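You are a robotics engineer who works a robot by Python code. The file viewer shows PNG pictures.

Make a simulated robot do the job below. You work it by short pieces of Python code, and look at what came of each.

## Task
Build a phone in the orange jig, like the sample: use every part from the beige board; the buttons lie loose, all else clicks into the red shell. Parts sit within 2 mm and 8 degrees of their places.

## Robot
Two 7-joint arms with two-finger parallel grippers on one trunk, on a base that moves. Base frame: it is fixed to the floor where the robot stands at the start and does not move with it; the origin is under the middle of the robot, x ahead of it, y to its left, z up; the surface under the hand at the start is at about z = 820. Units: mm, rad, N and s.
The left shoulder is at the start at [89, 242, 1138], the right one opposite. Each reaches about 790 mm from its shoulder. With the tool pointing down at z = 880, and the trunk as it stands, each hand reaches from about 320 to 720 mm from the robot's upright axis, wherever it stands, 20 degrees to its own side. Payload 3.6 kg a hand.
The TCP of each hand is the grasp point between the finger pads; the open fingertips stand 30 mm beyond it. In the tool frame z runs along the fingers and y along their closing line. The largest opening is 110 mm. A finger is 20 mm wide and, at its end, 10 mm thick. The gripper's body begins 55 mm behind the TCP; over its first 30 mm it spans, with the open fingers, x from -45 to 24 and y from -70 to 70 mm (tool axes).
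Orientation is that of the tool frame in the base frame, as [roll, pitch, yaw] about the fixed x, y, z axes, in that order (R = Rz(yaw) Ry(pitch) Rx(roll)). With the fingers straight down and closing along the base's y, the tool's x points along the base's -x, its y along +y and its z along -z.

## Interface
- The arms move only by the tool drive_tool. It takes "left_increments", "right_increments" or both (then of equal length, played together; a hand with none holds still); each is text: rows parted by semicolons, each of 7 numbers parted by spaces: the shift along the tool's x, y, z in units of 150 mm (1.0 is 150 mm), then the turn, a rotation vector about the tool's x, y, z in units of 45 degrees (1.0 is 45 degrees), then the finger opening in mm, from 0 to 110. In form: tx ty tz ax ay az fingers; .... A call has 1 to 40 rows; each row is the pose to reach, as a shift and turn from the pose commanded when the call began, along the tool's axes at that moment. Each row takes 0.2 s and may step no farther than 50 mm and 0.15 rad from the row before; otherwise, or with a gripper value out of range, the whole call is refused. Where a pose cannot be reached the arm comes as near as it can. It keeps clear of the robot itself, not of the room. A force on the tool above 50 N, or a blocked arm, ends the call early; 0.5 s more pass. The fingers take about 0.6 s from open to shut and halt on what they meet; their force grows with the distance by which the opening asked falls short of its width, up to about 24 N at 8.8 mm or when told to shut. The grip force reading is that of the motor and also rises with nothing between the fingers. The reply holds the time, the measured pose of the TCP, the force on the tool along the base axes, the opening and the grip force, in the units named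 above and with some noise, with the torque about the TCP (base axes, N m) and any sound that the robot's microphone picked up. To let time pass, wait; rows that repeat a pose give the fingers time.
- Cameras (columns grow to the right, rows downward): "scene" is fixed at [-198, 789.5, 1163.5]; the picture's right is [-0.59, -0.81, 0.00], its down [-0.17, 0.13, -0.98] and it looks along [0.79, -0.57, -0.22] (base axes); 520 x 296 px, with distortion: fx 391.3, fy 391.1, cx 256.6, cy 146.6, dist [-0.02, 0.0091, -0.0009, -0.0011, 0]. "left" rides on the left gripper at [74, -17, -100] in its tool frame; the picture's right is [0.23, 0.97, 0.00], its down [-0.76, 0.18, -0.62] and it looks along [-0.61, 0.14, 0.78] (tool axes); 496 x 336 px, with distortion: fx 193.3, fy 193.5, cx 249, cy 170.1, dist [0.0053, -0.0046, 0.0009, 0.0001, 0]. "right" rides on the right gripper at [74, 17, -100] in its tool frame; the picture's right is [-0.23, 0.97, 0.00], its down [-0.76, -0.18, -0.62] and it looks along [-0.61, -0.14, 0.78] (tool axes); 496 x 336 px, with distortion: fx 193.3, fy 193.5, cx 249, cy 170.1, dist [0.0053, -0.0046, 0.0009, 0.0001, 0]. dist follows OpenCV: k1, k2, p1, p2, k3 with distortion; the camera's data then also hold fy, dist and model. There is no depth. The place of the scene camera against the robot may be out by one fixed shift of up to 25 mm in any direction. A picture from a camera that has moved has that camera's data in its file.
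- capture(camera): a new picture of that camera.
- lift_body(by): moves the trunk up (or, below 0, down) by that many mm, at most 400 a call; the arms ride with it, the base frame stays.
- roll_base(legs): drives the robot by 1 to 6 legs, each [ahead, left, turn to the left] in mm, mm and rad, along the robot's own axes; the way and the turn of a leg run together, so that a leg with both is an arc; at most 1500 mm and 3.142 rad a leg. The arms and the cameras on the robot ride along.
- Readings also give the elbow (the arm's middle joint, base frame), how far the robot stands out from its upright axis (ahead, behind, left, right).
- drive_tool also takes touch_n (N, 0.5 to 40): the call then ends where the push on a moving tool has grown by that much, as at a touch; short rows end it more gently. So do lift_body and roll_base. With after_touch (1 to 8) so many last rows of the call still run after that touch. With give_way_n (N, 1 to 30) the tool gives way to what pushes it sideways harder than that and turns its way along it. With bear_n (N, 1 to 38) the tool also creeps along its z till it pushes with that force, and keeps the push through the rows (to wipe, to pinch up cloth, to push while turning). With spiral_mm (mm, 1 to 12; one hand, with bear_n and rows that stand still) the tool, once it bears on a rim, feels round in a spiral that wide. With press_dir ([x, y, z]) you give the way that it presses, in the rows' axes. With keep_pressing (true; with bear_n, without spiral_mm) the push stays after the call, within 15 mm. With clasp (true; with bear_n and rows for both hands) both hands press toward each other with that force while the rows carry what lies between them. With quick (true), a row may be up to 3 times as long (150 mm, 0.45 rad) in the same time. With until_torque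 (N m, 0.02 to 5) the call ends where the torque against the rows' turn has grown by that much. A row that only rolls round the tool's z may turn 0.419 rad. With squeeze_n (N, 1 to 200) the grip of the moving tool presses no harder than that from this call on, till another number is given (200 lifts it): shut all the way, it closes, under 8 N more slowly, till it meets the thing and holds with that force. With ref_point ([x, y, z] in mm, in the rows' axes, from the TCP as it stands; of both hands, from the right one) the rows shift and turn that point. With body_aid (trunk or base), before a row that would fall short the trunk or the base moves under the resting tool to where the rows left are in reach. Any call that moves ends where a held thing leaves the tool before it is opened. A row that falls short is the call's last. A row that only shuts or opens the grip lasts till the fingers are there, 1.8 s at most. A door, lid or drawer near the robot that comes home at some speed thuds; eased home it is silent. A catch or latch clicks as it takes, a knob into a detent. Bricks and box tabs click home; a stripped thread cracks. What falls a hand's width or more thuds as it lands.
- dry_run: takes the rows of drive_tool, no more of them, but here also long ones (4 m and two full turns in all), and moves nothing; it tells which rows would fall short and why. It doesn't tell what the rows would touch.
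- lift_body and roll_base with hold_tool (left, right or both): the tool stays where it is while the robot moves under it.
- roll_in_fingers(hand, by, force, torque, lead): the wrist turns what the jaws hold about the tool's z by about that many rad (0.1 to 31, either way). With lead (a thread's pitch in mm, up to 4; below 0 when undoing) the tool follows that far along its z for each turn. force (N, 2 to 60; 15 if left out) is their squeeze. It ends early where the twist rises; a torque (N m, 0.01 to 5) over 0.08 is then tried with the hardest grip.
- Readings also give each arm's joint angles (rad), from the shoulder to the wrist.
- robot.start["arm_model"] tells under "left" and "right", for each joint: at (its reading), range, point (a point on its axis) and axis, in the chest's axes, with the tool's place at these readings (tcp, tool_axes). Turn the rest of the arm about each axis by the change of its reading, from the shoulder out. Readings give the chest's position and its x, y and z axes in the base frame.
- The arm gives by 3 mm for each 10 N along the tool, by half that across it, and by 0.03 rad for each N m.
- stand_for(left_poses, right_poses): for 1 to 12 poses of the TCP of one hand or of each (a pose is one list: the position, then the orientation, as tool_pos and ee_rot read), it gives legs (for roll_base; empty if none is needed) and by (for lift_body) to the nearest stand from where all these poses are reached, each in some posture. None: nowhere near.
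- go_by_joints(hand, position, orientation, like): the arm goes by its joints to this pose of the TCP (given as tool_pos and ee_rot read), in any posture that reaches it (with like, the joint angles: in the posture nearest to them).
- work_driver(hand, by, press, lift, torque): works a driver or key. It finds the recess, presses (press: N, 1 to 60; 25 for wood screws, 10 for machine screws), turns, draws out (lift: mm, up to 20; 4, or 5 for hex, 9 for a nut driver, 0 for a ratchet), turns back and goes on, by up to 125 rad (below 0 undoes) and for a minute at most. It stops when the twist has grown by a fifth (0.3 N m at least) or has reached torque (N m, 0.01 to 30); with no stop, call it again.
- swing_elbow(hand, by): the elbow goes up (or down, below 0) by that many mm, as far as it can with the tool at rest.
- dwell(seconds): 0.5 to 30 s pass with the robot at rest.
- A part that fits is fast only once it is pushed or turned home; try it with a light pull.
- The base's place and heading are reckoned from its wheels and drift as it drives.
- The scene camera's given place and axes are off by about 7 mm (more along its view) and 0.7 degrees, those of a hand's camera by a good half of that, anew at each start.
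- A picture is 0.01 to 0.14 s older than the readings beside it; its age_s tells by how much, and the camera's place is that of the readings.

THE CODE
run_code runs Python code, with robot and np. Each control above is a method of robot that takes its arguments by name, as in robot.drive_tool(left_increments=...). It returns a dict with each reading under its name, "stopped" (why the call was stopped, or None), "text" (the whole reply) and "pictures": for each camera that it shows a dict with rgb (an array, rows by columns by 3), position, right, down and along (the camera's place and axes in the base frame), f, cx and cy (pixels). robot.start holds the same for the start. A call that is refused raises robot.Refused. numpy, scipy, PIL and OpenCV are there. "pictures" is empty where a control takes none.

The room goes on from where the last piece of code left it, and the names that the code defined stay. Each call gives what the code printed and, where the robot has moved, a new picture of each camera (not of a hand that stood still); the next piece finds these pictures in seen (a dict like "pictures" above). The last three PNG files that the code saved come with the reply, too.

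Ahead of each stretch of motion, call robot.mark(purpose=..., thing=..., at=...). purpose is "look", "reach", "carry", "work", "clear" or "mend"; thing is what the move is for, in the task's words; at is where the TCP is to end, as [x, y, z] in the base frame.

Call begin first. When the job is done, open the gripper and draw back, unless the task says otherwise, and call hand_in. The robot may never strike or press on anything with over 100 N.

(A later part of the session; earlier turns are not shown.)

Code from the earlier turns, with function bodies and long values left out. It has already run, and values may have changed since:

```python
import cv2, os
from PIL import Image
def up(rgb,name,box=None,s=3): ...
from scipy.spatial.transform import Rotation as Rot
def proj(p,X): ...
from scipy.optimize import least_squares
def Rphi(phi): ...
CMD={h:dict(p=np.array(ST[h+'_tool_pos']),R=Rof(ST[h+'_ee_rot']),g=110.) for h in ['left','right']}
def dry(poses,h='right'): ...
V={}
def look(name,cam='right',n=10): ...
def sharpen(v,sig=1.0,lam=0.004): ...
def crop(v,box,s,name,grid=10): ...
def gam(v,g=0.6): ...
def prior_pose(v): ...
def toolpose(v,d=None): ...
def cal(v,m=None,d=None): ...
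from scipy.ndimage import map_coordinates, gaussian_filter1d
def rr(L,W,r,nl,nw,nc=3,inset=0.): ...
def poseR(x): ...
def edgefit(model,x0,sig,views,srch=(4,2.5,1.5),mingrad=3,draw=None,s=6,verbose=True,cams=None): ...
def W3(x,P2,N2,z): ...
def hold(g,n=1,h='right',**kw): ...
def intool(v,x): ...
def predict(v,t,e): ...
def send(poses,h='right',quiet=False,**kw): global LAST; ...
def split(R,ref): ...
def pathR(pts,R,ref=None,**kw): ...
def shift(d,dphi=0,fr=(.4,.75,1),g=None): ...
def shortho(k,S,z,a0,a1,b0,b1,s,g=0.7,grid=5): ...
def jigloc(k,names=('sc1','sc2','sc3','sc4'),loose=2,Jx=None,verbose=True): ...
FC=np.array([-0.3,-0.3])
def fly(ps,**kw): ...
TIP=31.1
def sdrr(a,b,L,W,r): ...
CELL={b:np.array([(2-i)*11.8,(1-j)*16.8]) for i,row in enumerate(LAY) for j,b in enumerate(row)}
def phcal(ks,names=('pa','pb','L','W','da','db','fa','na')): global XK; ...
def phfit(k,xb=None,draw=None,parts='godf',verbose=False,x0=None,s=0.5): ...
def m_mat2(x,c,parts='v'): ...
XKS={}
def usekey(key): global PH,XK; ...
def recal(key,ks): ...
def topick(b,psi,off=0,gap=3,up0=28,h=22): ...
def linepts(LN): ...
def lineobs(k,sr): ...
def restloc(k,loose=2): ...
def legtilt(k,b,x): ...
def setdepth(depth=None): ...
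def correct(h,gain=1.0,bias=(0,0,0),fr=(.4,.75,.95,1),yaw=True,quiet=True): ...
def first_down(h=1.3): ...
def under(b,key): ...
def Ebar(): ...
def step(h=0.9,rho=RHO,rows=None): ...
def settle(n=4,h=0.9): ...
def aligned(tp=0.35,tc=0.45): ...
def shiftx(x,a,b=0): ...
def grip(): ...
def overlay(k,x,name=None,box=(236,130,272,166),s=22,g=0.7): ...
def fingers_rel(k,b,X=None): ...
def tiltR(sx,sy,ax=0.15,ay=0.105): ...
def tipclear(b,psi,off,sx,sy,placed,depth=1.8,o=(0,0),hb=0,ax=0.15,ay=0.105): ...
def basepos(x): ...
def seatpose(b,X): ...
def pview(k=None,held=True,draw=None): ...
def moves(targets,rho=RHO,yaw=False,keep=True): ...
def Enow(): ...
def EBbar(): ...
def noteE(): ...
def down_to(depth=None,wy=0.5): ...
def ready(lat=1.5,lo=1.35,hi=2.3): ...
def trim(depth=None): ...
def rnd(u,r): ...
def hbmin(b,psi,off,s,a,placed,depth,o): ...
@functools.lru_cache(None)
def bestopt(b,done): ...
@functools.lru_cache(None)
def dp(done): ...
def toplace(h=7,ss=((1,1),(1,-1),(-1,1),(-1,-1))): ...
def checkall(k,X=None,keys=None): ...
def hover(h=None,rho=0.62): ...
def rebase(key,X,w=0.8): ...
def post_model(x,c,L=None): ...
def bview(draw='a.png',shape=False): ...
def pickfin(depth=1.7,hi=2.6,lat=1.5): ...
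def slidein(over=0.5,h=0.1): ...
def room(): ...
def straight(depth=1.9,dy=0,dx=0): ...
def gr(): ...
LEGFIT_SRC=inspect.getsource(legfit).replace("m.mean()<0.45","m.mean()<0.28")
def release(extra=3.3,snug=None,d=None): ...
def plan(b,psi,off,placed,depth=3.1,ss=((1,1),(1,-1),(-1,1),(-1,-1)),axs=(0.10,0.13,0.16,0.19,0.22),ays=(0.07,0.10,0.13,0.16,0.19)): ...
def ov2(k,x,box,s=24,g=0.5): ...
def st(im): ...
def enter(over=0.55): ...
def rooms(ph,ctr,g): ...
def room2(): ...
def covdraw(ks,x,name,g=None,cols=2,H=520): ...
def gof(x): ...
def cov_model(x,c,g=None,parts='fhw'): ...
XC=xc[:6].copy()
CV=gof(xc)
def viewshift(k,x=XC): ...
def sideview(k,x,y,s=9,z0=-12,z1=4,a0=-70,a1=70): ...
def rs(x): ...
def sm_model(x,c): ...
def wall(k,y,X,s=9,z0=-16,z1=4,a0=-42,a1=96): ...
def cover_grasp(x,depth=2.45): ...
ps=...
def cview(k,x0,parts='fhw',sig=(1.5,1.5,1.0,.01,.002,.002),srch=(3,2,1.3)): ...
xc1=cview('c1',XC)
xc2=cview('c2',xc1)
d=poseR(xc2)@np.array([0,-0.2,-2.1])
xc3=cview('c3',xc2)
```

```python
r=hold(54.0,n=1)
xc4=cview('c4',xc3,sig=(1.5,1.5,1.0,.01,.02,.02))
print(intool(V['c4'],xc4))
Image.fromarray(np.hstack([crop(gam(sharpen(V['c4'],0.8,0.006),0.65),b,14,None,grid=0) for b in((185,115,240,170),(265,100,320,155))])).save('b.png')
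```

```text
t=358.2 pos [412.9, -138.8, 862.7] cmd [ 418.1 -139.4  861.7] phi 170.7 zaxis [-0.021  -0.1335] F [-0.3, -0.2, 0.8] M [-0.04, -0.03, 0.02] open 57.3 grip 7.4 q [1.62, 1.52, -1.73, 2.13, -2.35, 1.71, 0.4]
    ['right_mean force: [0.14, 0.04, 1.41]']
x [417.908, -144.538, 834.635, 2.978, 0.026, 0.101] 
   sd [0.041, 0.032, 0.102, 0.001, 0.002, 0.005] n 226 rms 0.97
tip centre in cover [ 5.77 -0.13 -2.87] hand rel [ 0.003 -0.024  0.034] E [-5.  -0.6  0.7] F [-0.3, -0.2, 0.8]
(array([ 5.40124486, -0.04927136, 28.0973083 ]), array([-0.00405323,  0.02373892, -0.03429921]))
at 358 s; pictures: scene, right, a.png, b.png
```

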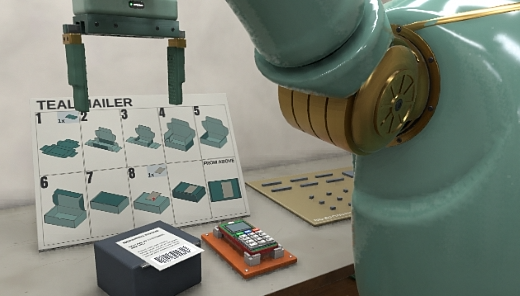

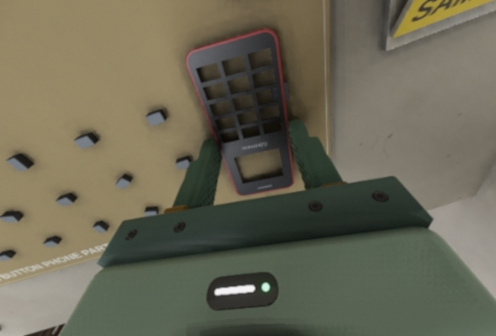

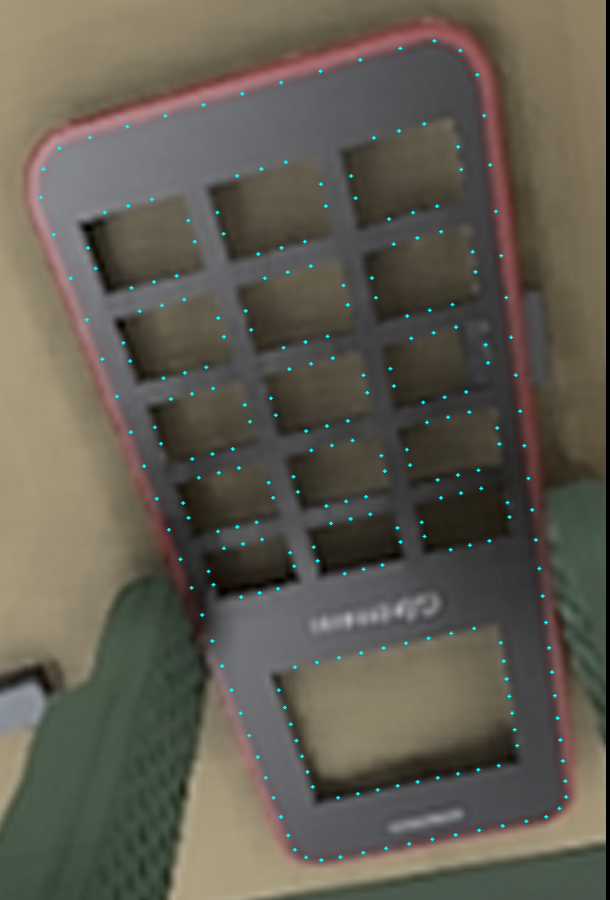

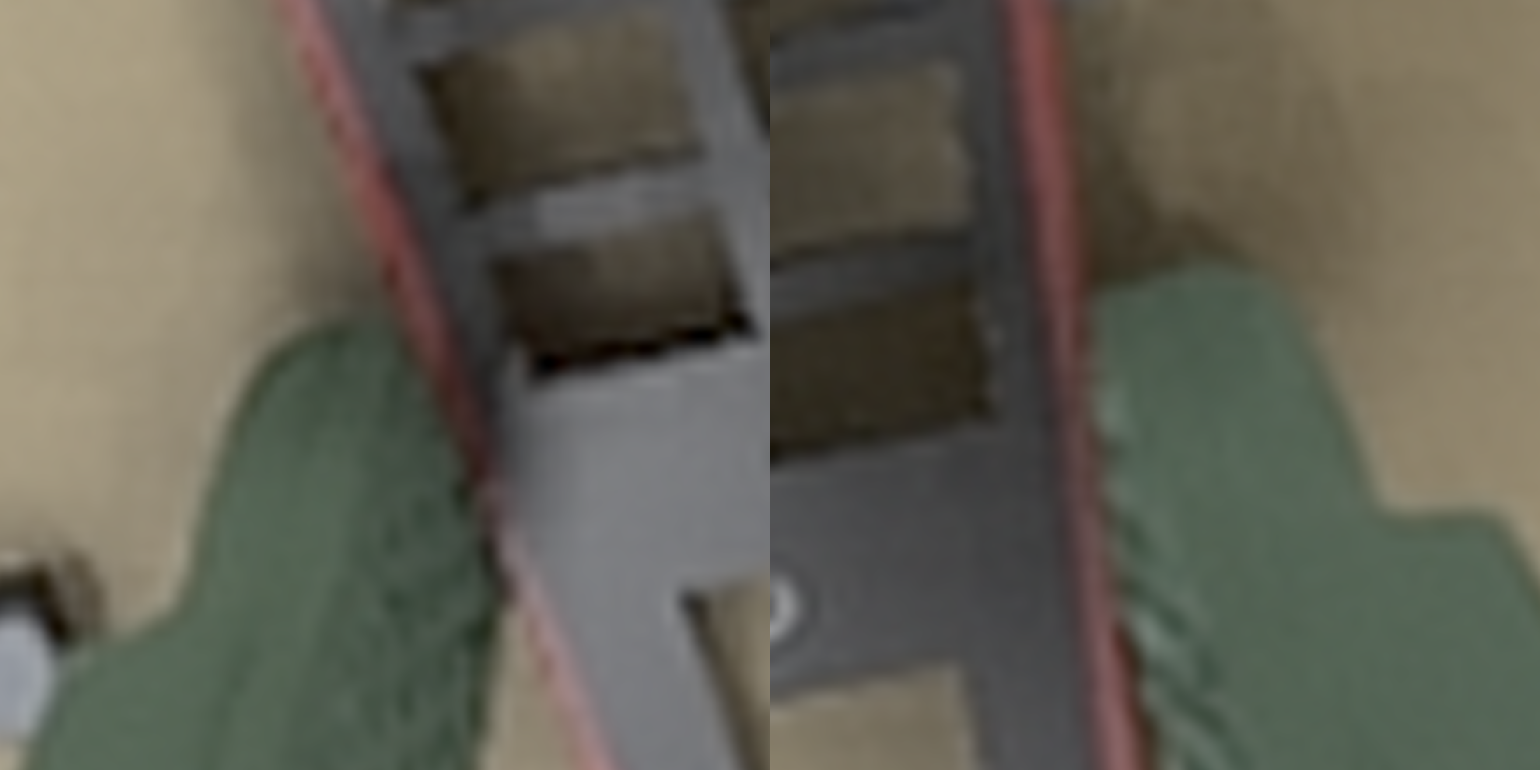

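```python
def cov2(x,c,g,parts='fhwo'):
    out=[]; x=np.array(x)
    if 'f' in parts:
        P,N=W3(x,*rr(g['L'],g['W'],g['r'],30,12,3),0); out.append((P,N,'r',1))
    def edges(P2,N2):
        P,N=W3(x,P2,N2,0); f=((c['position']-P)*N[:,0]).sum(1)/np.linalg.norm(c['position']-P,axis=1); return P,N,f
    if 'h' in parts:
        P2,N2=rr(g['hl'],g['hw'],0.3,2,4,0,1.3); PP=np.vstack([P2+CELL[b]+[g['hx'],g['hy']] for b in CELL]); NN=np.tile(N2,(15,1))
        P,N,f=edges(PP,NN); out.append((P,N,'b',1))
    if 'w' in parts:
        P2,N2=rr(g['w1']-g['w0'],g['ww'],.3,7,9,0,1.5); P,N,f=edges(P2+[(g['w0']+g['w1'])/2,0],N2); out.append((P,N,'blue',1))
    return out
nm=['L','W','r','hx','hy','hl','hw','w0','w1','ww']; g0=dict(CV,hy=0,hl=9.3,hw=14.0)
for k in('c1','c2','c3'):
    x0=np.r_[{'c1':xc1,'c2':xc2,'c3':xc3}[k][:4],-0.004,0.141,[g0[n] for n in nm]]
    y=edgefit(lambda x,c:cov2(x[:6],c,dict(zip(nm,x[6:]))),x0,[1,1,1,.01,1e-4,1e-4,.05,1,1,1,.5,1,1,1,1,1],[k],srch=(1.6,1.2),mingrad=2,verbose=False,draw='a.png'); print(k,y[:4].round(2),dict(zip(nm,y[6:].round(2).tolist())))
Image.fromarray(np.hstack([shortho(k,x,0,-68,68,-32,32,7,g=0.6,grid=0) for k,x in(('c3',np.r_[xc3[:4],-0.004,0.141]),('c4',xc4))])).save('b.png')
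```

```text
c1 [ 418.32 -144.56  834.13    2.98] {'L': 125.76, 'W': 54.06, 'r': 6.03, 'hx': -26.62, 'hy': -0.05, 'hl': 8.92, 'hw': 13.56, 'w0': 16.63, 'w1': 46.26, 'ww': 38.3}
c2 [ 417.35 -143.17  834.9     2.98] {'L': 125.74, 'W': 54.23, 'r': 6.03, 'hx': -26.53, 'hy': -0.01, 'hl': 8.92, 'hw': 13.71, 'w0': 16.74, 'w1': 46.59, 'ww': 38.39}
c3 [ 417.6  -144.65  833.14    2.98] {'L': 125.74, 'W': 54.29, 'r': 6.12, 'hx': -26.46, 'hy': -0.07, 'hl': 8.94, 'hw': 13.6, 'w0': 16.84, 'w1': 46.65, 'ww': 38.33}
at 358 s; pictures: a.png, b.png
```

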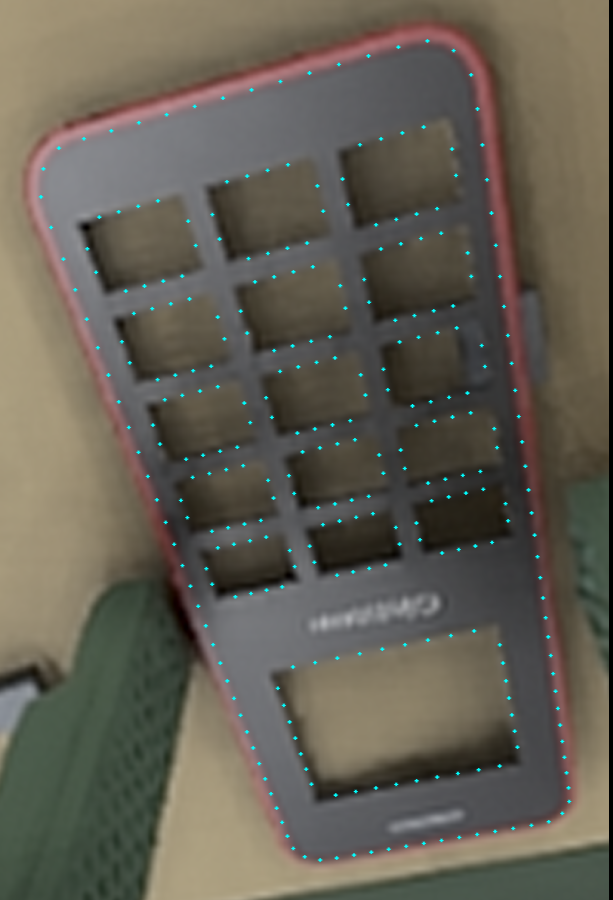

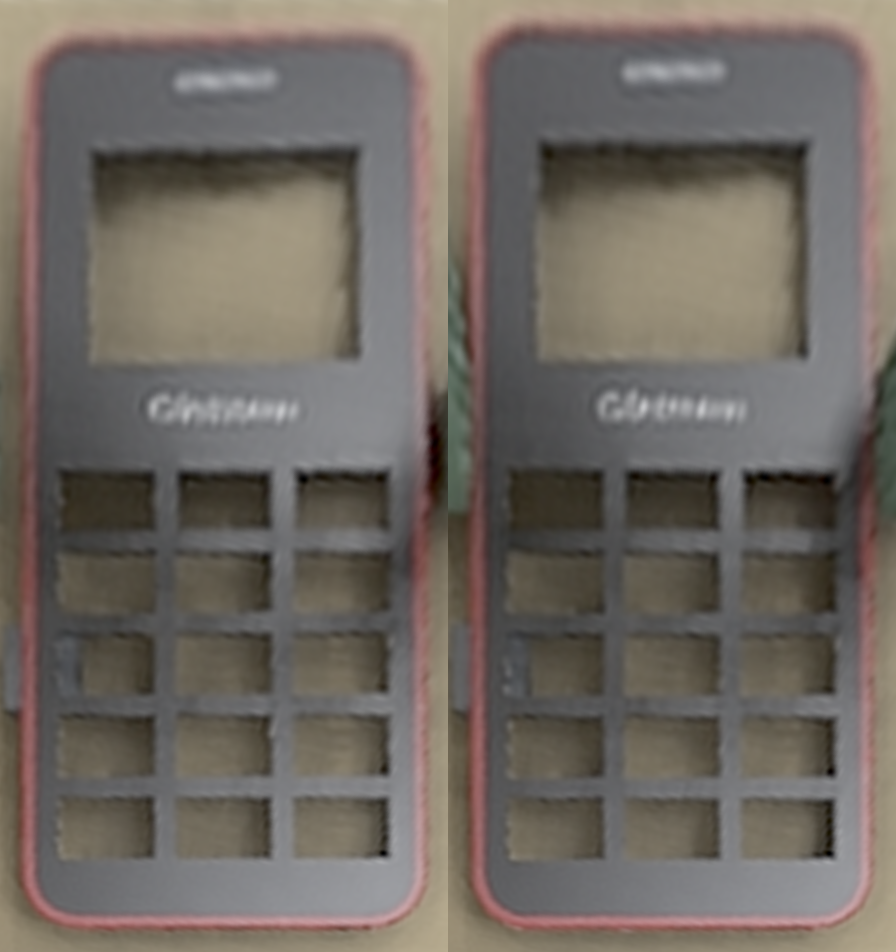

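```python
G2=dict(L=125.75,W=54.2,r=6.05,hx=-26.55,hy=-0.04,hl=8.93,hw=13.62,w0=16.74,w1=46.5,ww=38.35)
res={}
for k,x0 in(('c1',xc1),('c2',xc2),('c3',xc3),('c4',xc4)):
    y=edgefit(lambda x,c:cov2(x,c,G2),np.r_[x0[:4],0,0.135],[1,1,1,.01,.03,.03],[k],srch=(1.6,1.2),mingrad=2,verbose=False); res[k]=y
    t,e=intool(V[k],y); print(k,y.round(3),'in tool',(t-np.r_[FC,TIP]).round(2),e.round(3),'tool tilt',split(toolpose(V[k])[1],-3.3)[1].round(3))
# image-to-image: face texture of c3 matched into c4
x3=np.r_[res['c3'][:3],res['c3'][3],-0.004,0.141]; x3=edgefit(lambda x,c:cov2(x,c,G2),x3,[1,1,1,.01,1e-4,1e-4],['c3'],srch=(1.6,1.2),mingrad=2,verbose=False)
A,Bq=np.meshgrid(np.arange(-64.6,64.6,0.5),np.arange(-28.4,28.5,0.5)); A=A.ravel(); Bq=Bq.ravel()
keep=(sdrr(A,Bq,129,56.8,7.5)<0)&(sdrr(A-31.6,Bq,27,36,0)>0)&~((np.abs(A-5)<14)&(np.abs(Bq)>20))
for b in CELL: keep&=sdrr(A+26.55-CELL[b][0],Bq-CELL[b][1],7.4,12.2,0)>0
PT=np.c_[A,Bq,0*A][keep]
def hp(k):
    im=cal(k)['rgb'].astype(np.float32); return [cv2.GaussianBlur(im[...,i],(0,0),0.7)-cv2.GaussianBlur(im[...,i],(0,0),2.5) for i in range(3)]
def sampc(H,c,x): uv=proj(c,PT@poseR(x).T+x[:3]); return np.concatenate([map_coordinates(h,[uv[:,1],uv[:,0]],order=1) for h in H])
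T3=sampc(hp('c3'),cal('c3'),x3); sc=np.array([.3,.3,.3,.005,.005,.005])
for k in('c2','c4'):
    H=hp(k); c=cal(k); xi=np.r_[res[k][:4],-0.004,0.141]
    r=least_squares(lambda u:sampc(H,c,xi+(u-1)*sc)-T3,np.ones(6),diff_step=0.05,loss='soft_l1',f_scale=2); y=xi+(r.x-1)*sc; t,e=intool(V[k],y); print(k,y.round(3),'in tool',(t-np.r_[FC,TIP]).round(2),e.round(3))
t,e=intool(V['c3'],x3); print('c3 ref',x3.round(3),(t-np.r_[FC,TIP]).round(2),e.round(3))
```

```text
c1 [ 418.302 -144.594  833.855    2.98    -0.008    0.132] in tool [ 6.61  0.32 12.79] [ 0.003 -0.007 -0.003] tool tilt [-0.133  0.022  0.   ]
c2 [ 417.335 -143.2    834.926    2.979   -0.003    0.129] in tool [ 5.59 -0.78  0.57] [ 0.001 -0.003 -0.005] tool tilt [-0.133  0.022  0.   ]
c3 [ 417.583 -144.665  833.28     2.98     0.       0.131] in tool [ 5.42 -0.21 -1.65] [ 0.002 -0.001 -0.005] tool tilt [-0.134  0.02   0.   ]
c4 [ 417.852 -144.44   833.945    2.977    0.007    0.108] in tool [ 5.63  0.07 -2.33] [-0.002  0.005 -0.027] tool tilt [-0.134  0.02   0.   ]
c2 [ 417.325 -143.14   834.887    2.98    -0.006    0.142] in tool [ 5.57 -0.84  0.6 ] [ 0.003 -0.006  0.007]
c4 [ 417.83  -144.391  833.835    2.977    0.004    0.123] in tool [ 5.6   0.01 -2.23] [-0.001  0.001 -0.012]
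c3 ref [ 417.566 -144.633  833.287    2.981   -0.004    0.141] [ 5.4  -0.24 -1.66] [ 0.003 -0.006  0.006]
at 358 s; pictures: none, as the robot has not moved
```

```python
TC=np.r_[FC,TIP]+[5.6,0.03,-2.28]; EC=np.array([-0.001,0.003,-0.015]); TC3=T3.copy()
usekey(0); XP=XKS[0].copy(); XP[:2]+=[-0.5,-0.1]; print(XP.round(3))
def tool_for(xcov,t=None,e=None):
    t=TC if t is None else t; e=EC if e is None else e
    R=poseR(xcov)@(np.diag([-1,1,-1])@Rot.from_euler('ZYX',e).as_matrix()).T; return xcov[:3]-R@t,R
xt=np.r_[XP[:3]+poseR(XP)@[26.55,0,14.3],XP[3]-0.005,0,0]; pt,Rt=tool_for(xt); Ej=np.array([-1.5,0.3,-1.7]); c=CMD['right']
robot.mark(purpose='carry',thing='front cover',at=(pt-[0,0,12]).round(1).tolist())
ps=pathR([c['p']-c['R'][:,2]*42,[412,200,915],pt-Ej+[0,0,20],pt-Ej],Rt,ref=0,turn=(0.07,0.9),wmax=0.14,rad=45)
print(len(ps),pt.round(1),dry(ps)); r=fly(ps)
v=look('c5',n=30); up(gam(sharpen(v,0.8,0.008),0.8)['rgb'],'b.png',s=5,box=(140,0,370,210))
```

```text
[338.596 414.679 855.95   -0.06    0.      0.   ]
28 [370.3 412.6 899.1] every row is in reach
t=364.2 pos [367.1, 415.0, 901.1] cmd [371.8 412.3 900.8] phi -3.9 zaxis [0.0056 0.0092] F [-1.5, -0.6, -1.0] M [-0.01, 0.02, -0.03] open 57.3 grip 7.3 q [1.83, -0.16, -1.79, 1.58, -1.98, 1.58, -1.71]
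at 364 s; pictures: scene, right, b.png
```

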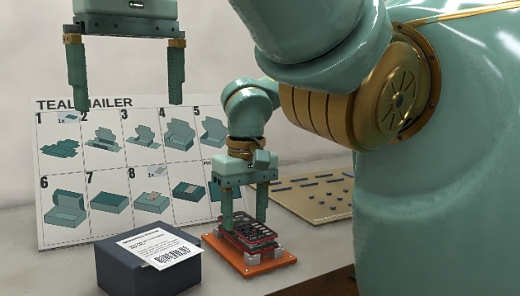

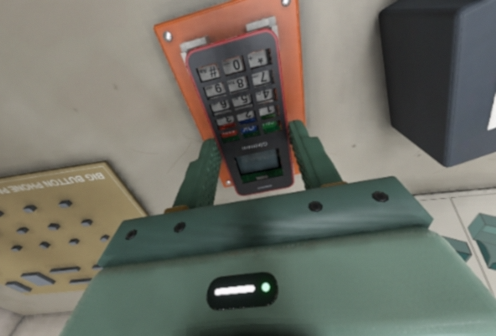

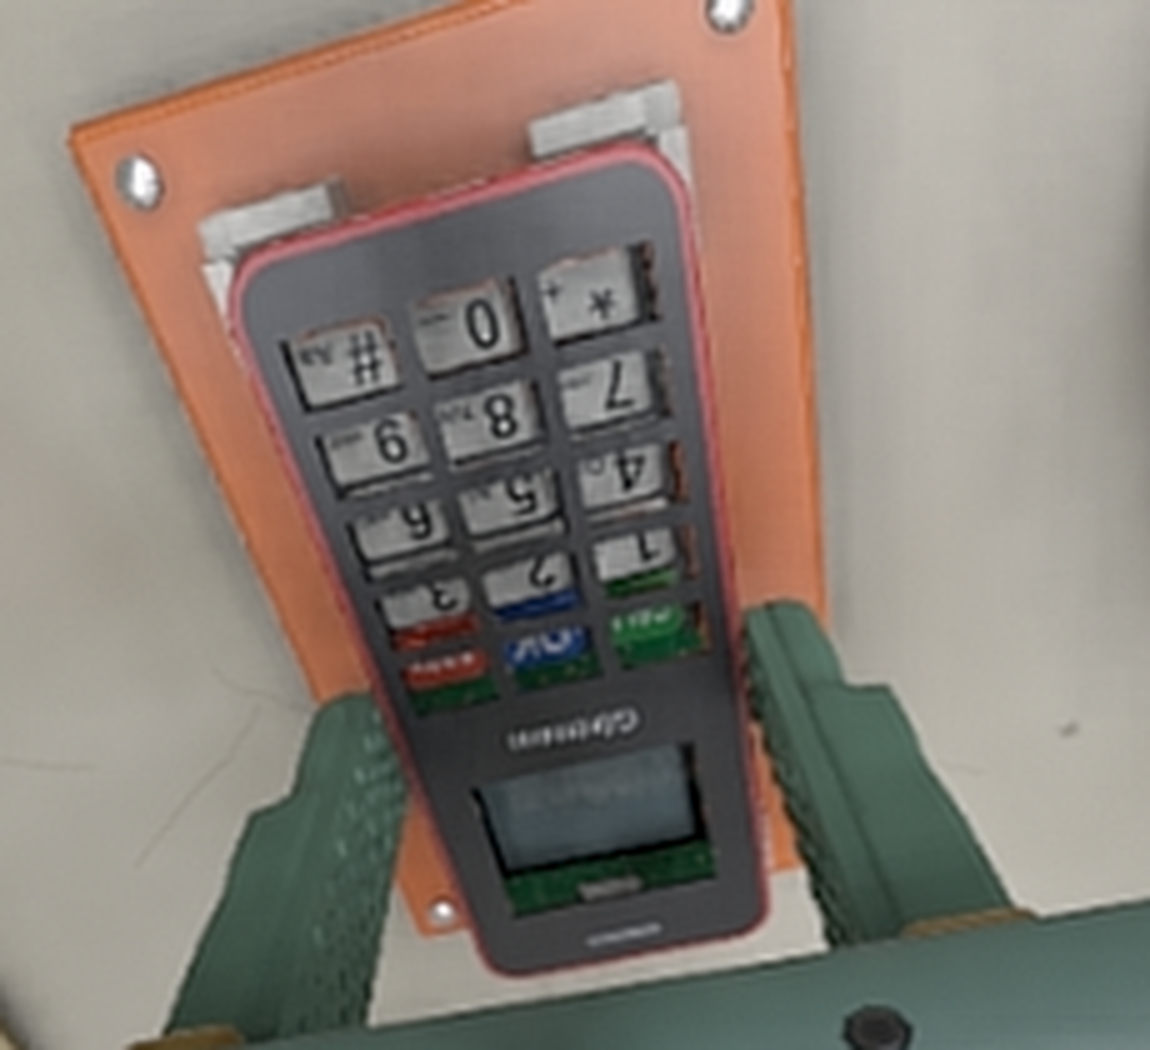

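```python
exec(LEGFIT_SRC.replace('def legfit(k,b,x0,free=(0,1,3),srch=2.0,draw=None)','def legfit2(k,b,x0,fm,free=(0,1),srch=2.0,draw=None)').replace('; fm=fingermask(V[k],0.8)','').replace('legfit.ncc','legfit2.ncc').replace('m.mean()<0.28','m.mean()<0.3'))
def covmask(k,x,grow=0.7,th=1.8):
    c=cal(k); S_=4; m=np.zeros((336*S_,496*S_),np.uint8)
    def poly(P2,z): return cv2.convexHull(np.round(proj(c,np.c_[P2,np.full(len(P2),z)]@poseR(x).T+x[:3])*S_+1.5).astype(np.int32))
    cv2.fillConvexPoly(m,poly(rr(131,59,8,10,6,4)[0],0),1); q=np.array([[1,1],[1,-1],[-1,-1],[-1,1.]])
    for b in CELL:
        a=np.zeros_like(m); bb=np.zeros_like(m); P2=q*[G2['hl']/2-grow,G2['hw']/2-grow]+CELL[b]+[G2['hx'],G2['hy']]
        cv2.fillConvexPoly(a,poly(P2,0),1); cv2.fillConvexPoly(bb,poly(P2,-th),1); m[(a&bb)>0]=0
    return (cv2.resize(m*255,(496,336),interpolation=cv2.INTER_AREA)>127).astype(np.uint8)
CVS={}
def coverfit(k,x0,free_tilt=True):
    return edgefit(lambda x,c:cov3(x,c),x0,[.5,.5,.5,.005]+([.02,.02] if free_tilt else [1e-4,1e-4]),[k],srch=(1.6,1.2),mingrad=2,verbose=False,draw='s.png')
def cov3(x,c):
    P,N=W3(np.array(x),*rr(G2['L'],G2['W'],G2['r'],40,16,4),0); return [(P,N,'red',1)]
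def capview(k,srch=2.0,new=True,xh=None):
    if new: look(k,n=40)
    v=V[k]; jigloc(k,('sc1','sc2','sc3','sc4'),verbose=False)
    xc_=predict(v,TC,EC) if xh is None else xh; fm=covmask(k,xc_); obs={}
    for b in CELL:
        try:
            x=legfit2(k,b,seatpose(b,XP),fm,srch=srch)
            if legfit2.ncc>0.72: obs[b]=(x,legfit2.ncc)
        except Exception as e: pass
    Rc=poseR(xc_); ks=list(obs); O=np.array([Rc.T@(obs[b][0][:3]-xc_[:3]) for b in ks]); Hc=np.array([CELL[b]+[G2['hx'],G2['hy']] for b in ks]); D=O[:,:2]-Hc
    A_=np.zeros((2*len(ks),3)); A_[0::2,0]=1; A_[1::2,1]=1; A_[0::2,2]=-Hc[:,1]; A_[1::2,2]=Hc[:,0]-G2['hx']
    r=least_squares(lambda u:A_@u-D.ravel(),np.zeros(3),loss='soft_l1',f_scale=0.3); u=r.x; rs_=-r.fun.reshape(-1,2)
    print(k,'caps minus holes: x %.2f y %.2f yaw %.4f'%tuple(u),'| face over caps %.2f'%(-O[:,2].mean()),'pitch/roll',xc_[4:].round(3),'E',(toolpose(v)[0]-CMD['right']['p']).round(2),'F',v['rd']['right_force'],'d',v['d'][:3].round(2))
    print('   ',' '.join('%s(%.1f,%.1f|%.2f)'%(b,*rs_[i],obs[b][1]) for i,b in enumerate(ks)))
    CVS[k]=dict(u=u,xc=xc_,h=-O[:,2].mean(),E=toolpose(v)[0]-CMD['right']['p'],res=dict(zip(ks,rs_))); return CVS[k]
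s=capview('c5',new=False)
# has the cover slipped in the fingers? compare the rim with the picture taken at the pick
for k in('c4','c5'):
    y=coverfit(k,predict(V[k],TC,EC)); t,e=intool(V[k],y); print(k,(t-TC).round(2),(e-EC).round(3))
```

```text
c5 caps minus holes: x 1.67 y -2.62 yaw -0.0011 | face over caps 12.70 pitch/roll [-0.003 -0.006] E [-2.49  2.39  0.47] F [-1.5, -0.6, -1.0] d [ 2.4  -0.11  0.32]
    CALL(-0.2,-0.2|0.85) OK(0.4,0.2|0.86) END(-0.2,0.1|0.82) 1(-0.3,-0.2|0.98) 2(0.3,-0.2|0.93) 3(0.3,0.2|0.91) 4(0.0,-0.0|0.94) 5(-0.4,-0.1|0.95) 6(-0.2,0.0|0.96) 7(0.0,-0.1|0.93) 8(0.1,-0.1|0.97) 9(-0.1,-0.1|0.94) *(-0.1,0.1|0.94) 0(0.1,0.4|0.88) #(0.4,0.0|0.94)
c4 [ 0.05 -0.16  0.71] [-0.004  0.018 -0.003]
c5 [ 0.12 -0.04  0.35] [-0.004  0.02  -0.017]
at 364 s; pictures: s.png
```

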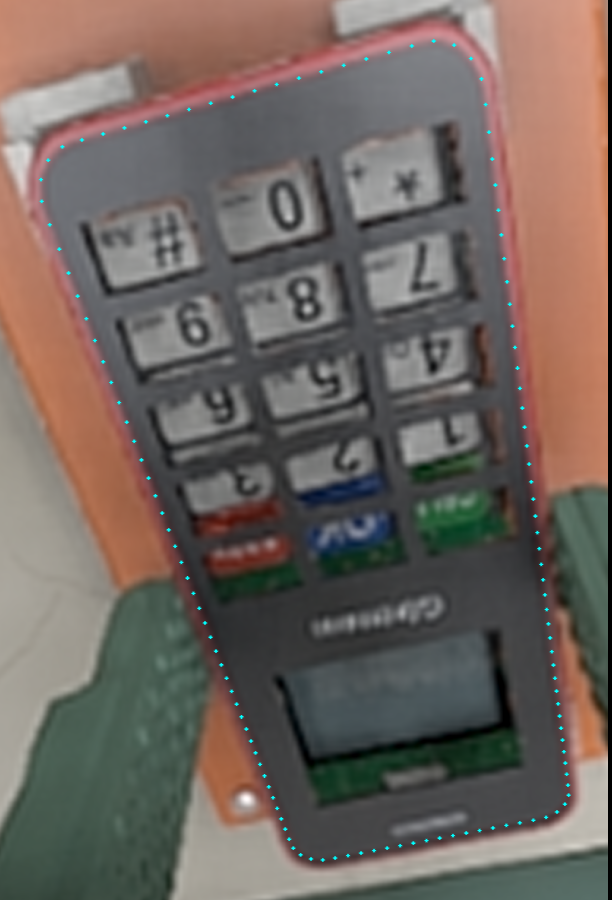

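```python
A,Bq=np.meshgrid(np.arange(-64.6,64.6,0.4),np.arange(-28.4,28.5,0.4)); A=A.ravel(); Bq=Bq.ravel(); sd=sdrr(A,Bq,125.75,54.2,6.05)
keep=((sd>-1.3)&(sd<0.7)&~((np.abs(A-5)<14)&(np.abs(Bq)>20)))|(sdrr(A-9.5,Bq,6,24,0)<0)|(sdrr(A-57,Bq,6,19,0)<0)
PT=np.c_[A,Bq,0*A][keep]
def hp1(k):
    im=cal(k)['rgb'].astype(np.float32); o=[]
    for ch in (im[...,0],im[...,0]-im[...,1]): h=cv2.GaussianBlur(ch,(0,0),0.7)-cv2.GaussianBlur(ch,(0,0),1.3); o.append(h/np.sqrt(cv2.GaussianBlur(h*h,(0,0),3)+1))
    return o
x4=predict(V['c4'],TC,EC); T4=sampc(hp1('c4'),cal('c4'),x4)
def slipfit(k,tilt=0.02):
    H=hp1(k); c=cal(k); xi=predict(V[k],TC,EC); sg=np.array([.5,.5,.5,.01,tilt,tilt])
    r=least_squares(lambda u:np.r_[(sampc(H,c,xi+(u-1)*sc)-T4)/1.5,(u-1)*sc/sg],np.ones(6),diff_step=0.05,loss='soft_l1',f_scale=1); y=xi+(r.x-1)*sc; t,e=intool(V[k],y)
    print(k,'slip in fingers',(t-TC).round(2),(e-EC).round(3)); return y
y=slipfit('c5'); slipfit('c3')
Image.fromarray(np.hstack([crop(gam(sharpen(V[k],0.8,0.006),0.65),(180,20,300,200),5,None,grid=10) for k in('c4','c5')])).save('b.png')
```

```text
c5 slip in fingers [ 0.21  0.15 -0.84] [ 0.001  0.009 -0.006]
c3 slip in fingers [-0.19 -0.25  0.62] [ 0.004 -0.008  0.02 ]
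at 364 s; pictures: b.png
```

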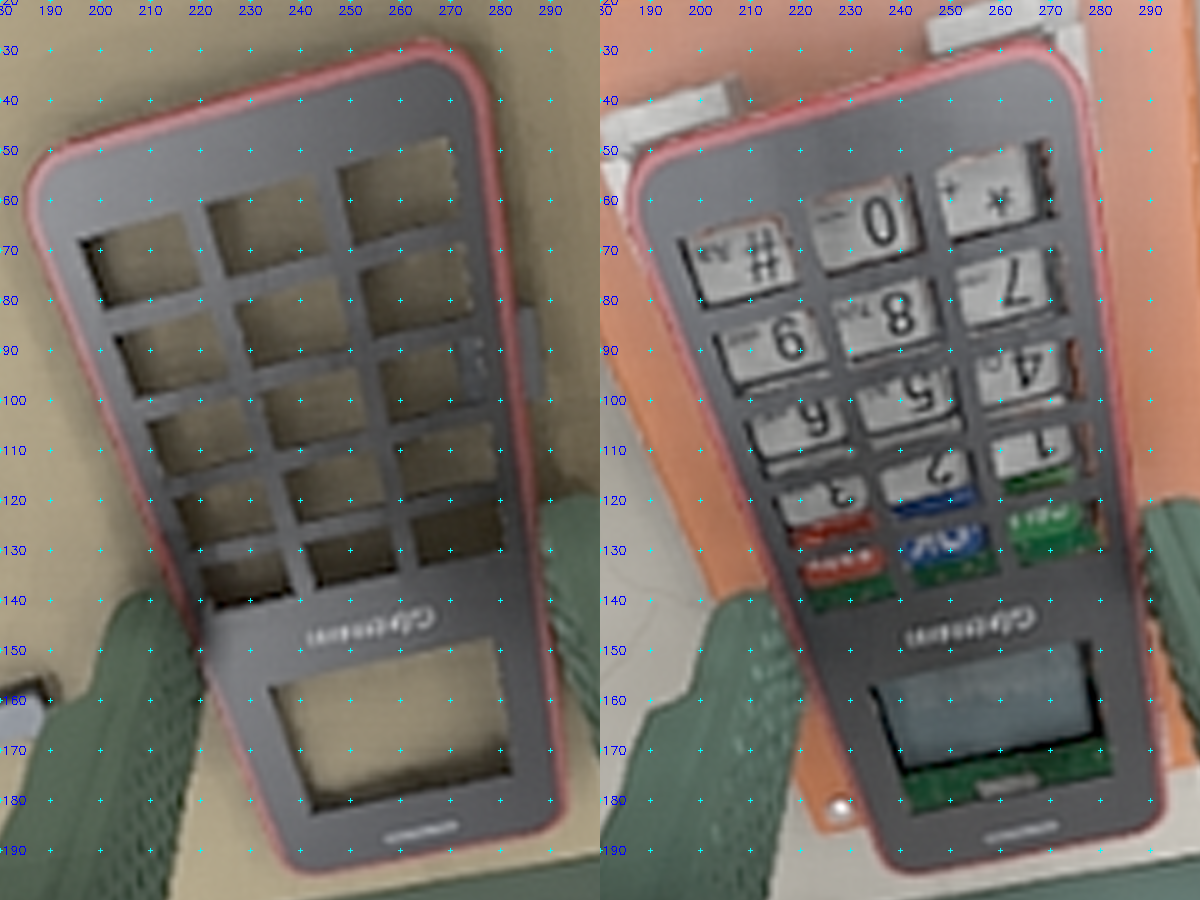

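```python
CE=[np.array([-1.6,0.5,-1.7])]*4
def covmove(s,h,lat=(0,0),rho=0.45,fr=(.5,.85,1),level=False,**kw):
    c=CMD['right']; Rc=poseR(s['xc']); d=Rc@np.r_[s['u'][:2]+lat,0]+[0,0,h-s['h']]; bias=(1-rho)*(s['E']-np.mean(CE,0))
    Q=Rot.from_rotvec([0,0,s['u'][2] if abs(s['u'][2])>0.004 else 0]).as_matrix()
    if level: Q=Q@poseR(np.r_[0,0,0,s['xc'][3],0,0])@Rc.T
    hc=s['xc'][:3]+Rc@[G2['hx'],0,0]; p=c['p']+s['E']; dd=hc+Q@(p-hc)-p+d+bias; print('move',dd.round(2),'turn',Rot.from_matrix(Q).as_rotvec().round(4))
    rv=Rot.from_matrix(Q).as_rotvec()
    return send([(c['p']+dd*[min(1,f*1.5),min(1,f*1.5),f],Rot.from_rotvec(rv*min(1,f*1.5)).as_matrix()@c['R'],c['g']) for f in fr],**kw)
def cshow(k): Image.fromarray(crop(gam(sharpen(V[k],0.8,0.005),0.7),(180,20,300,155),9,None,grid=0)).save('b.png')
r=covmove(s,5.5,level=True); s=capview('c6'); CE.append(s['E']); cshow('c6')
```

```text
move [ 1.06 -1.86 -6.08] turn [0.0058 0.0025 0.    ]
t=365.1 pos [369.3, 412.8, 893.8] cmd [372.9 410.4 894.7] phi -3.9 zaxis [0.0036 0.0094] F [-0.3, -1.2, -0.8] M [0.03, 0.01, 0.02] open 57.3 grip 8.4 q [1.81, -0.15, -1.81, 1.58, -1.99, 1.57, -1.71]
c6 caps minus holes: x -0.40 y -0.32 yaw 0.0017 | face over caps 5.00 pitch/roll [-0.002 -0.005] E [-1.65  1.79 -1.18] F [-0.3, -1.2, -0.8] d [2.88 0.19 0.24]
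    OK(0.5,0.1|0.93) END(-0.1,0.1|0.79) 1(-0.3,-0.1|0.95) 2(0.2,-0.2|0.92) 3(0.2,0.2|0.92) 4(0.1,-0.1|0.93) 5(-0.4,-0.1|0.96) 6(-0.2,-0.0|0.97) 7(0.1,-0.1|0.92) 8(0.0,-0.1|0.98) 9(-0.2,-0.1|0.97) *(-0.1,0.1|0.94) 0(-0.1,0.4|0.88) #(0.3,0.1|0.95)
at 365 s; pictures: scene, right, b.png
```

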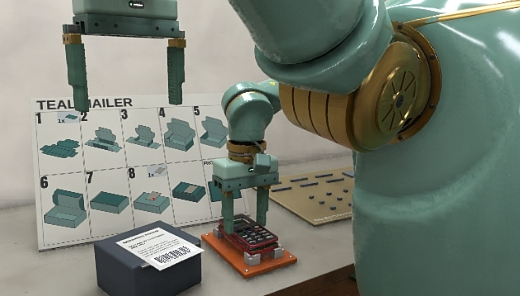

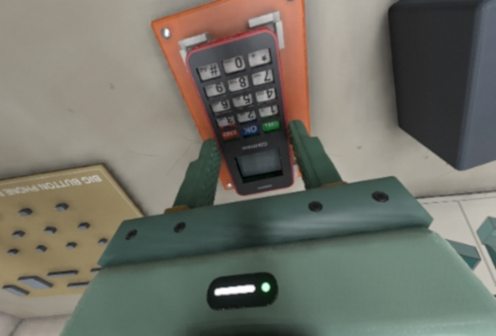

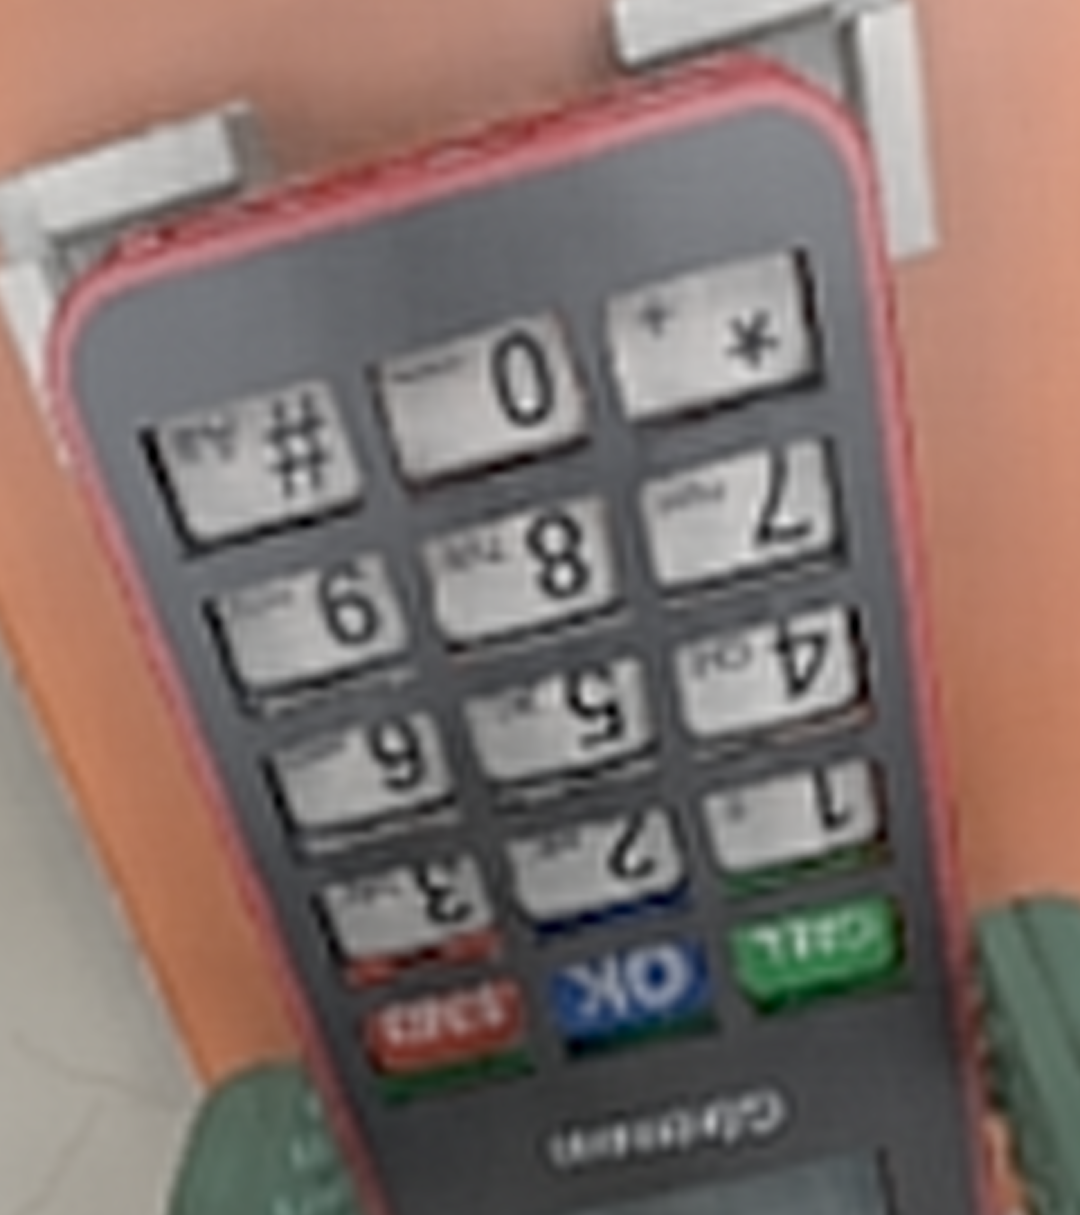

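```python
CE+= [s['E']]*2
r=covmove(s,2.5,lat=(0.15,-0.05),fr=(.4,.7,1)); s=capview('c7',srch=1.0); cshow('c7'); y=slipfit('c7')
```

```text
move [-0.29  0.05 -2.33] turn [0. 0. 0.]
t=366.2 pos [369.0, 410.2, 889.3] cmd [372.6 410.5 892.4] phi -3.9 zaxis [0.0036 0.0094] F [0.1, 0.3, 0.5] M [-0.01, 0.0, 0.01] open 57.3 grip 8.1 q [1.81, -0.15, -1.81, 1.58, -1.99, 1.57, -1.71]
c7 caps minus holes: x -0.26 y 0.71 yaw -0.0013 | face over caps 2.32 pitch/roll [-0.002 -0.006] E [-1.63  0.66 -1.51] F [0.1, 0.3, 0.5] d [2.01 0.31 1.48]
    CALL(0.2,-0.2|0.81) OK(0.4,0.2|0.95) END(0.0,-0.1|0.78) 1(-0.4,-0.1|0.96) 2(0.1,0.0|0.91) 3(0.2,0.2|0.89) 4(0.0,-0.0|0.93) 5(-0.4,0.0|0.96) 6(-0.2,0.0|0.96) 7(0.0,-0.1|0.93) 8(0.0,-0.1|0.97) 9(-0.1,-0.1|0.94) *(-0.2,0.0|0.94) 0(-0.0,0.3|0.84) #(0.4,0.0|0.95)
c7 slip in fingers [ 0.21  0.04 -0.68] [-0.001  0.007 -0.004]
at 366 s; pictures: scene, b.png
```

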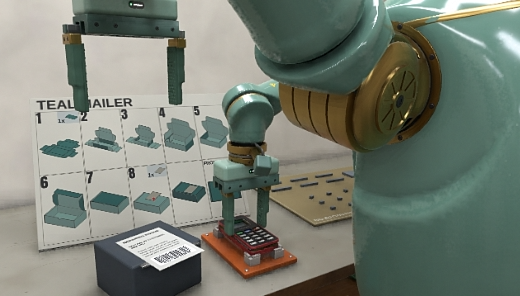

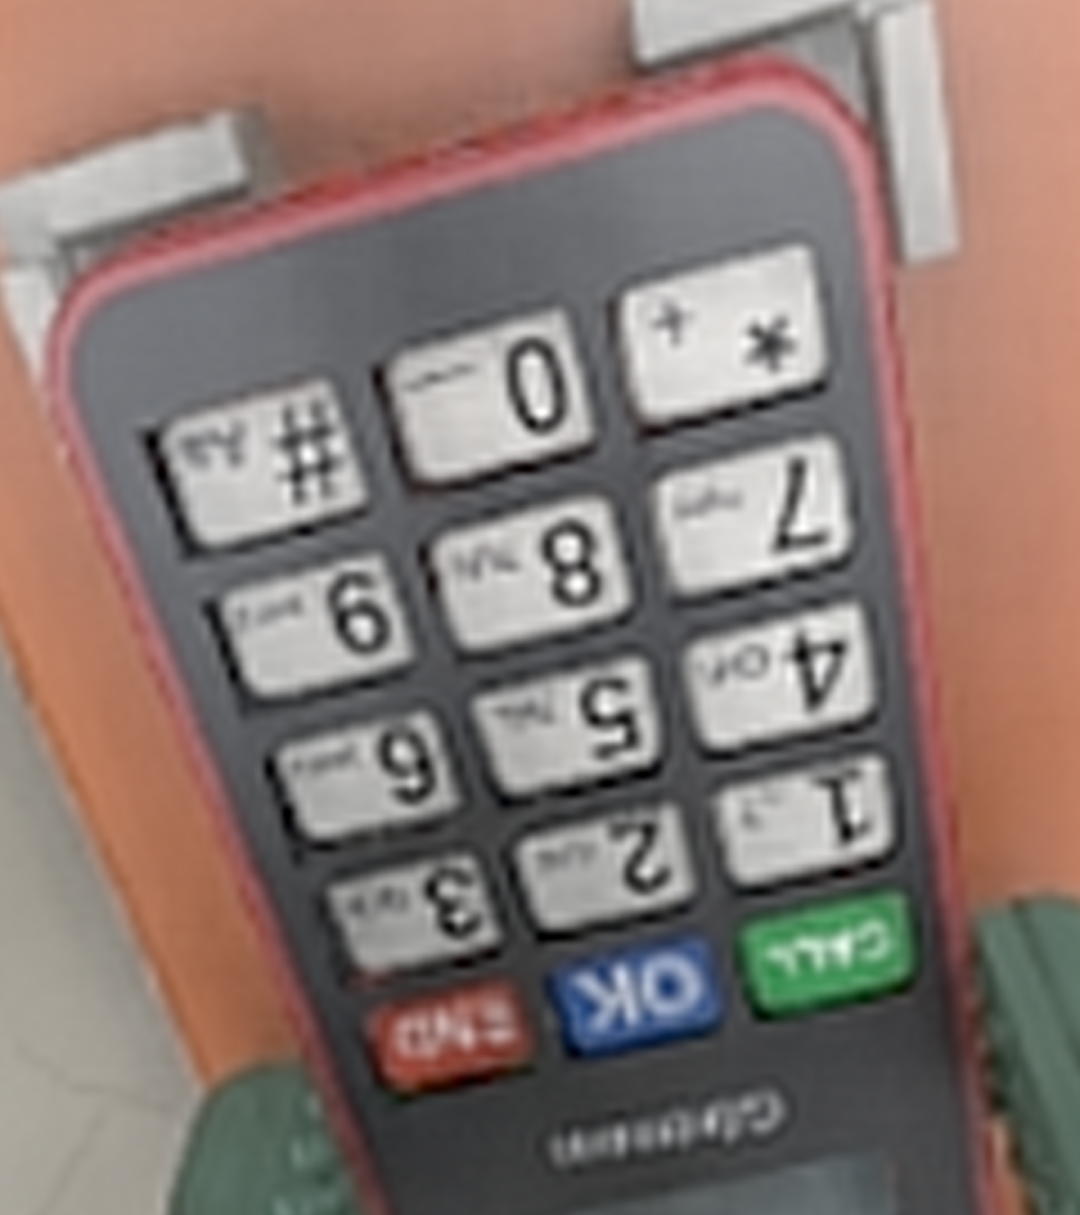

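```python
CE+= [s['E']]*3
c=CMD['right']; Rc=poseR(s['xc']); d=Rc@np.r_[s['u'][:2]+[0.15,-0.05],0]+0.5*(s['E']-np.mean(CE,0))*[1,1,0]; print(d.round(2))
r=send([(c['p']+d+[0,0,z],c['R'],c['g']) for z in(-0.1,-0.6,-1.3,-2.1)])
s=capview('c8',srch=1.0); cshow('c8'); y=slipfit('c8')
```

```text
[-0.06  0.52 -0.  ]
t=367.2 pos [368.5, 411.5, 887.7] cmd [372.5 411.  890.3] phi -3.9 zaxis [0.0036 0.0094] F [-0.2, 0.8, 0.0] M [0.02, -0.02, -0.02] open 57.3 grip 7.8 q [1.8, -0.15, -1.82, 1.58, -2.0, 1.56, -1.7]
c8 caps minus holes: x -0.33 y 0.22 yaw -0.0010 | face over caps 0.06 pitch/roll [-0.002 -0.005] E [-1.28  0.39 -1.65] F [-0.2, 0.8, 0.0] d [2.55 0.45 0.84]
    CALL(0.2,-0.1|0.85) OK(0.4,0.2|0.94) 1(-0.4,-0.1|0.96) 2(0.1,-0.0|0.91) 3(0.1,-0.2|0.90) 4(0.0,0.0|0.94) 5(-0.4,0.0|0.97) 6(-0.2,-0.0|0.97) 7(-0.0,-0.0|0.94) 8(0.0,-0.0|0.97) 9(-0.1,-0.1|0.94) *(-0.1,-0.0|0.93) 0(-0.0,0.2|0.86) #(0.3,0.1|0.94)
c8 slip in fingers [ 0.21  0.06 -0.7 ] [-0.001  0.009 -0.004]
at 367 s; pictures: scene, b.png
```

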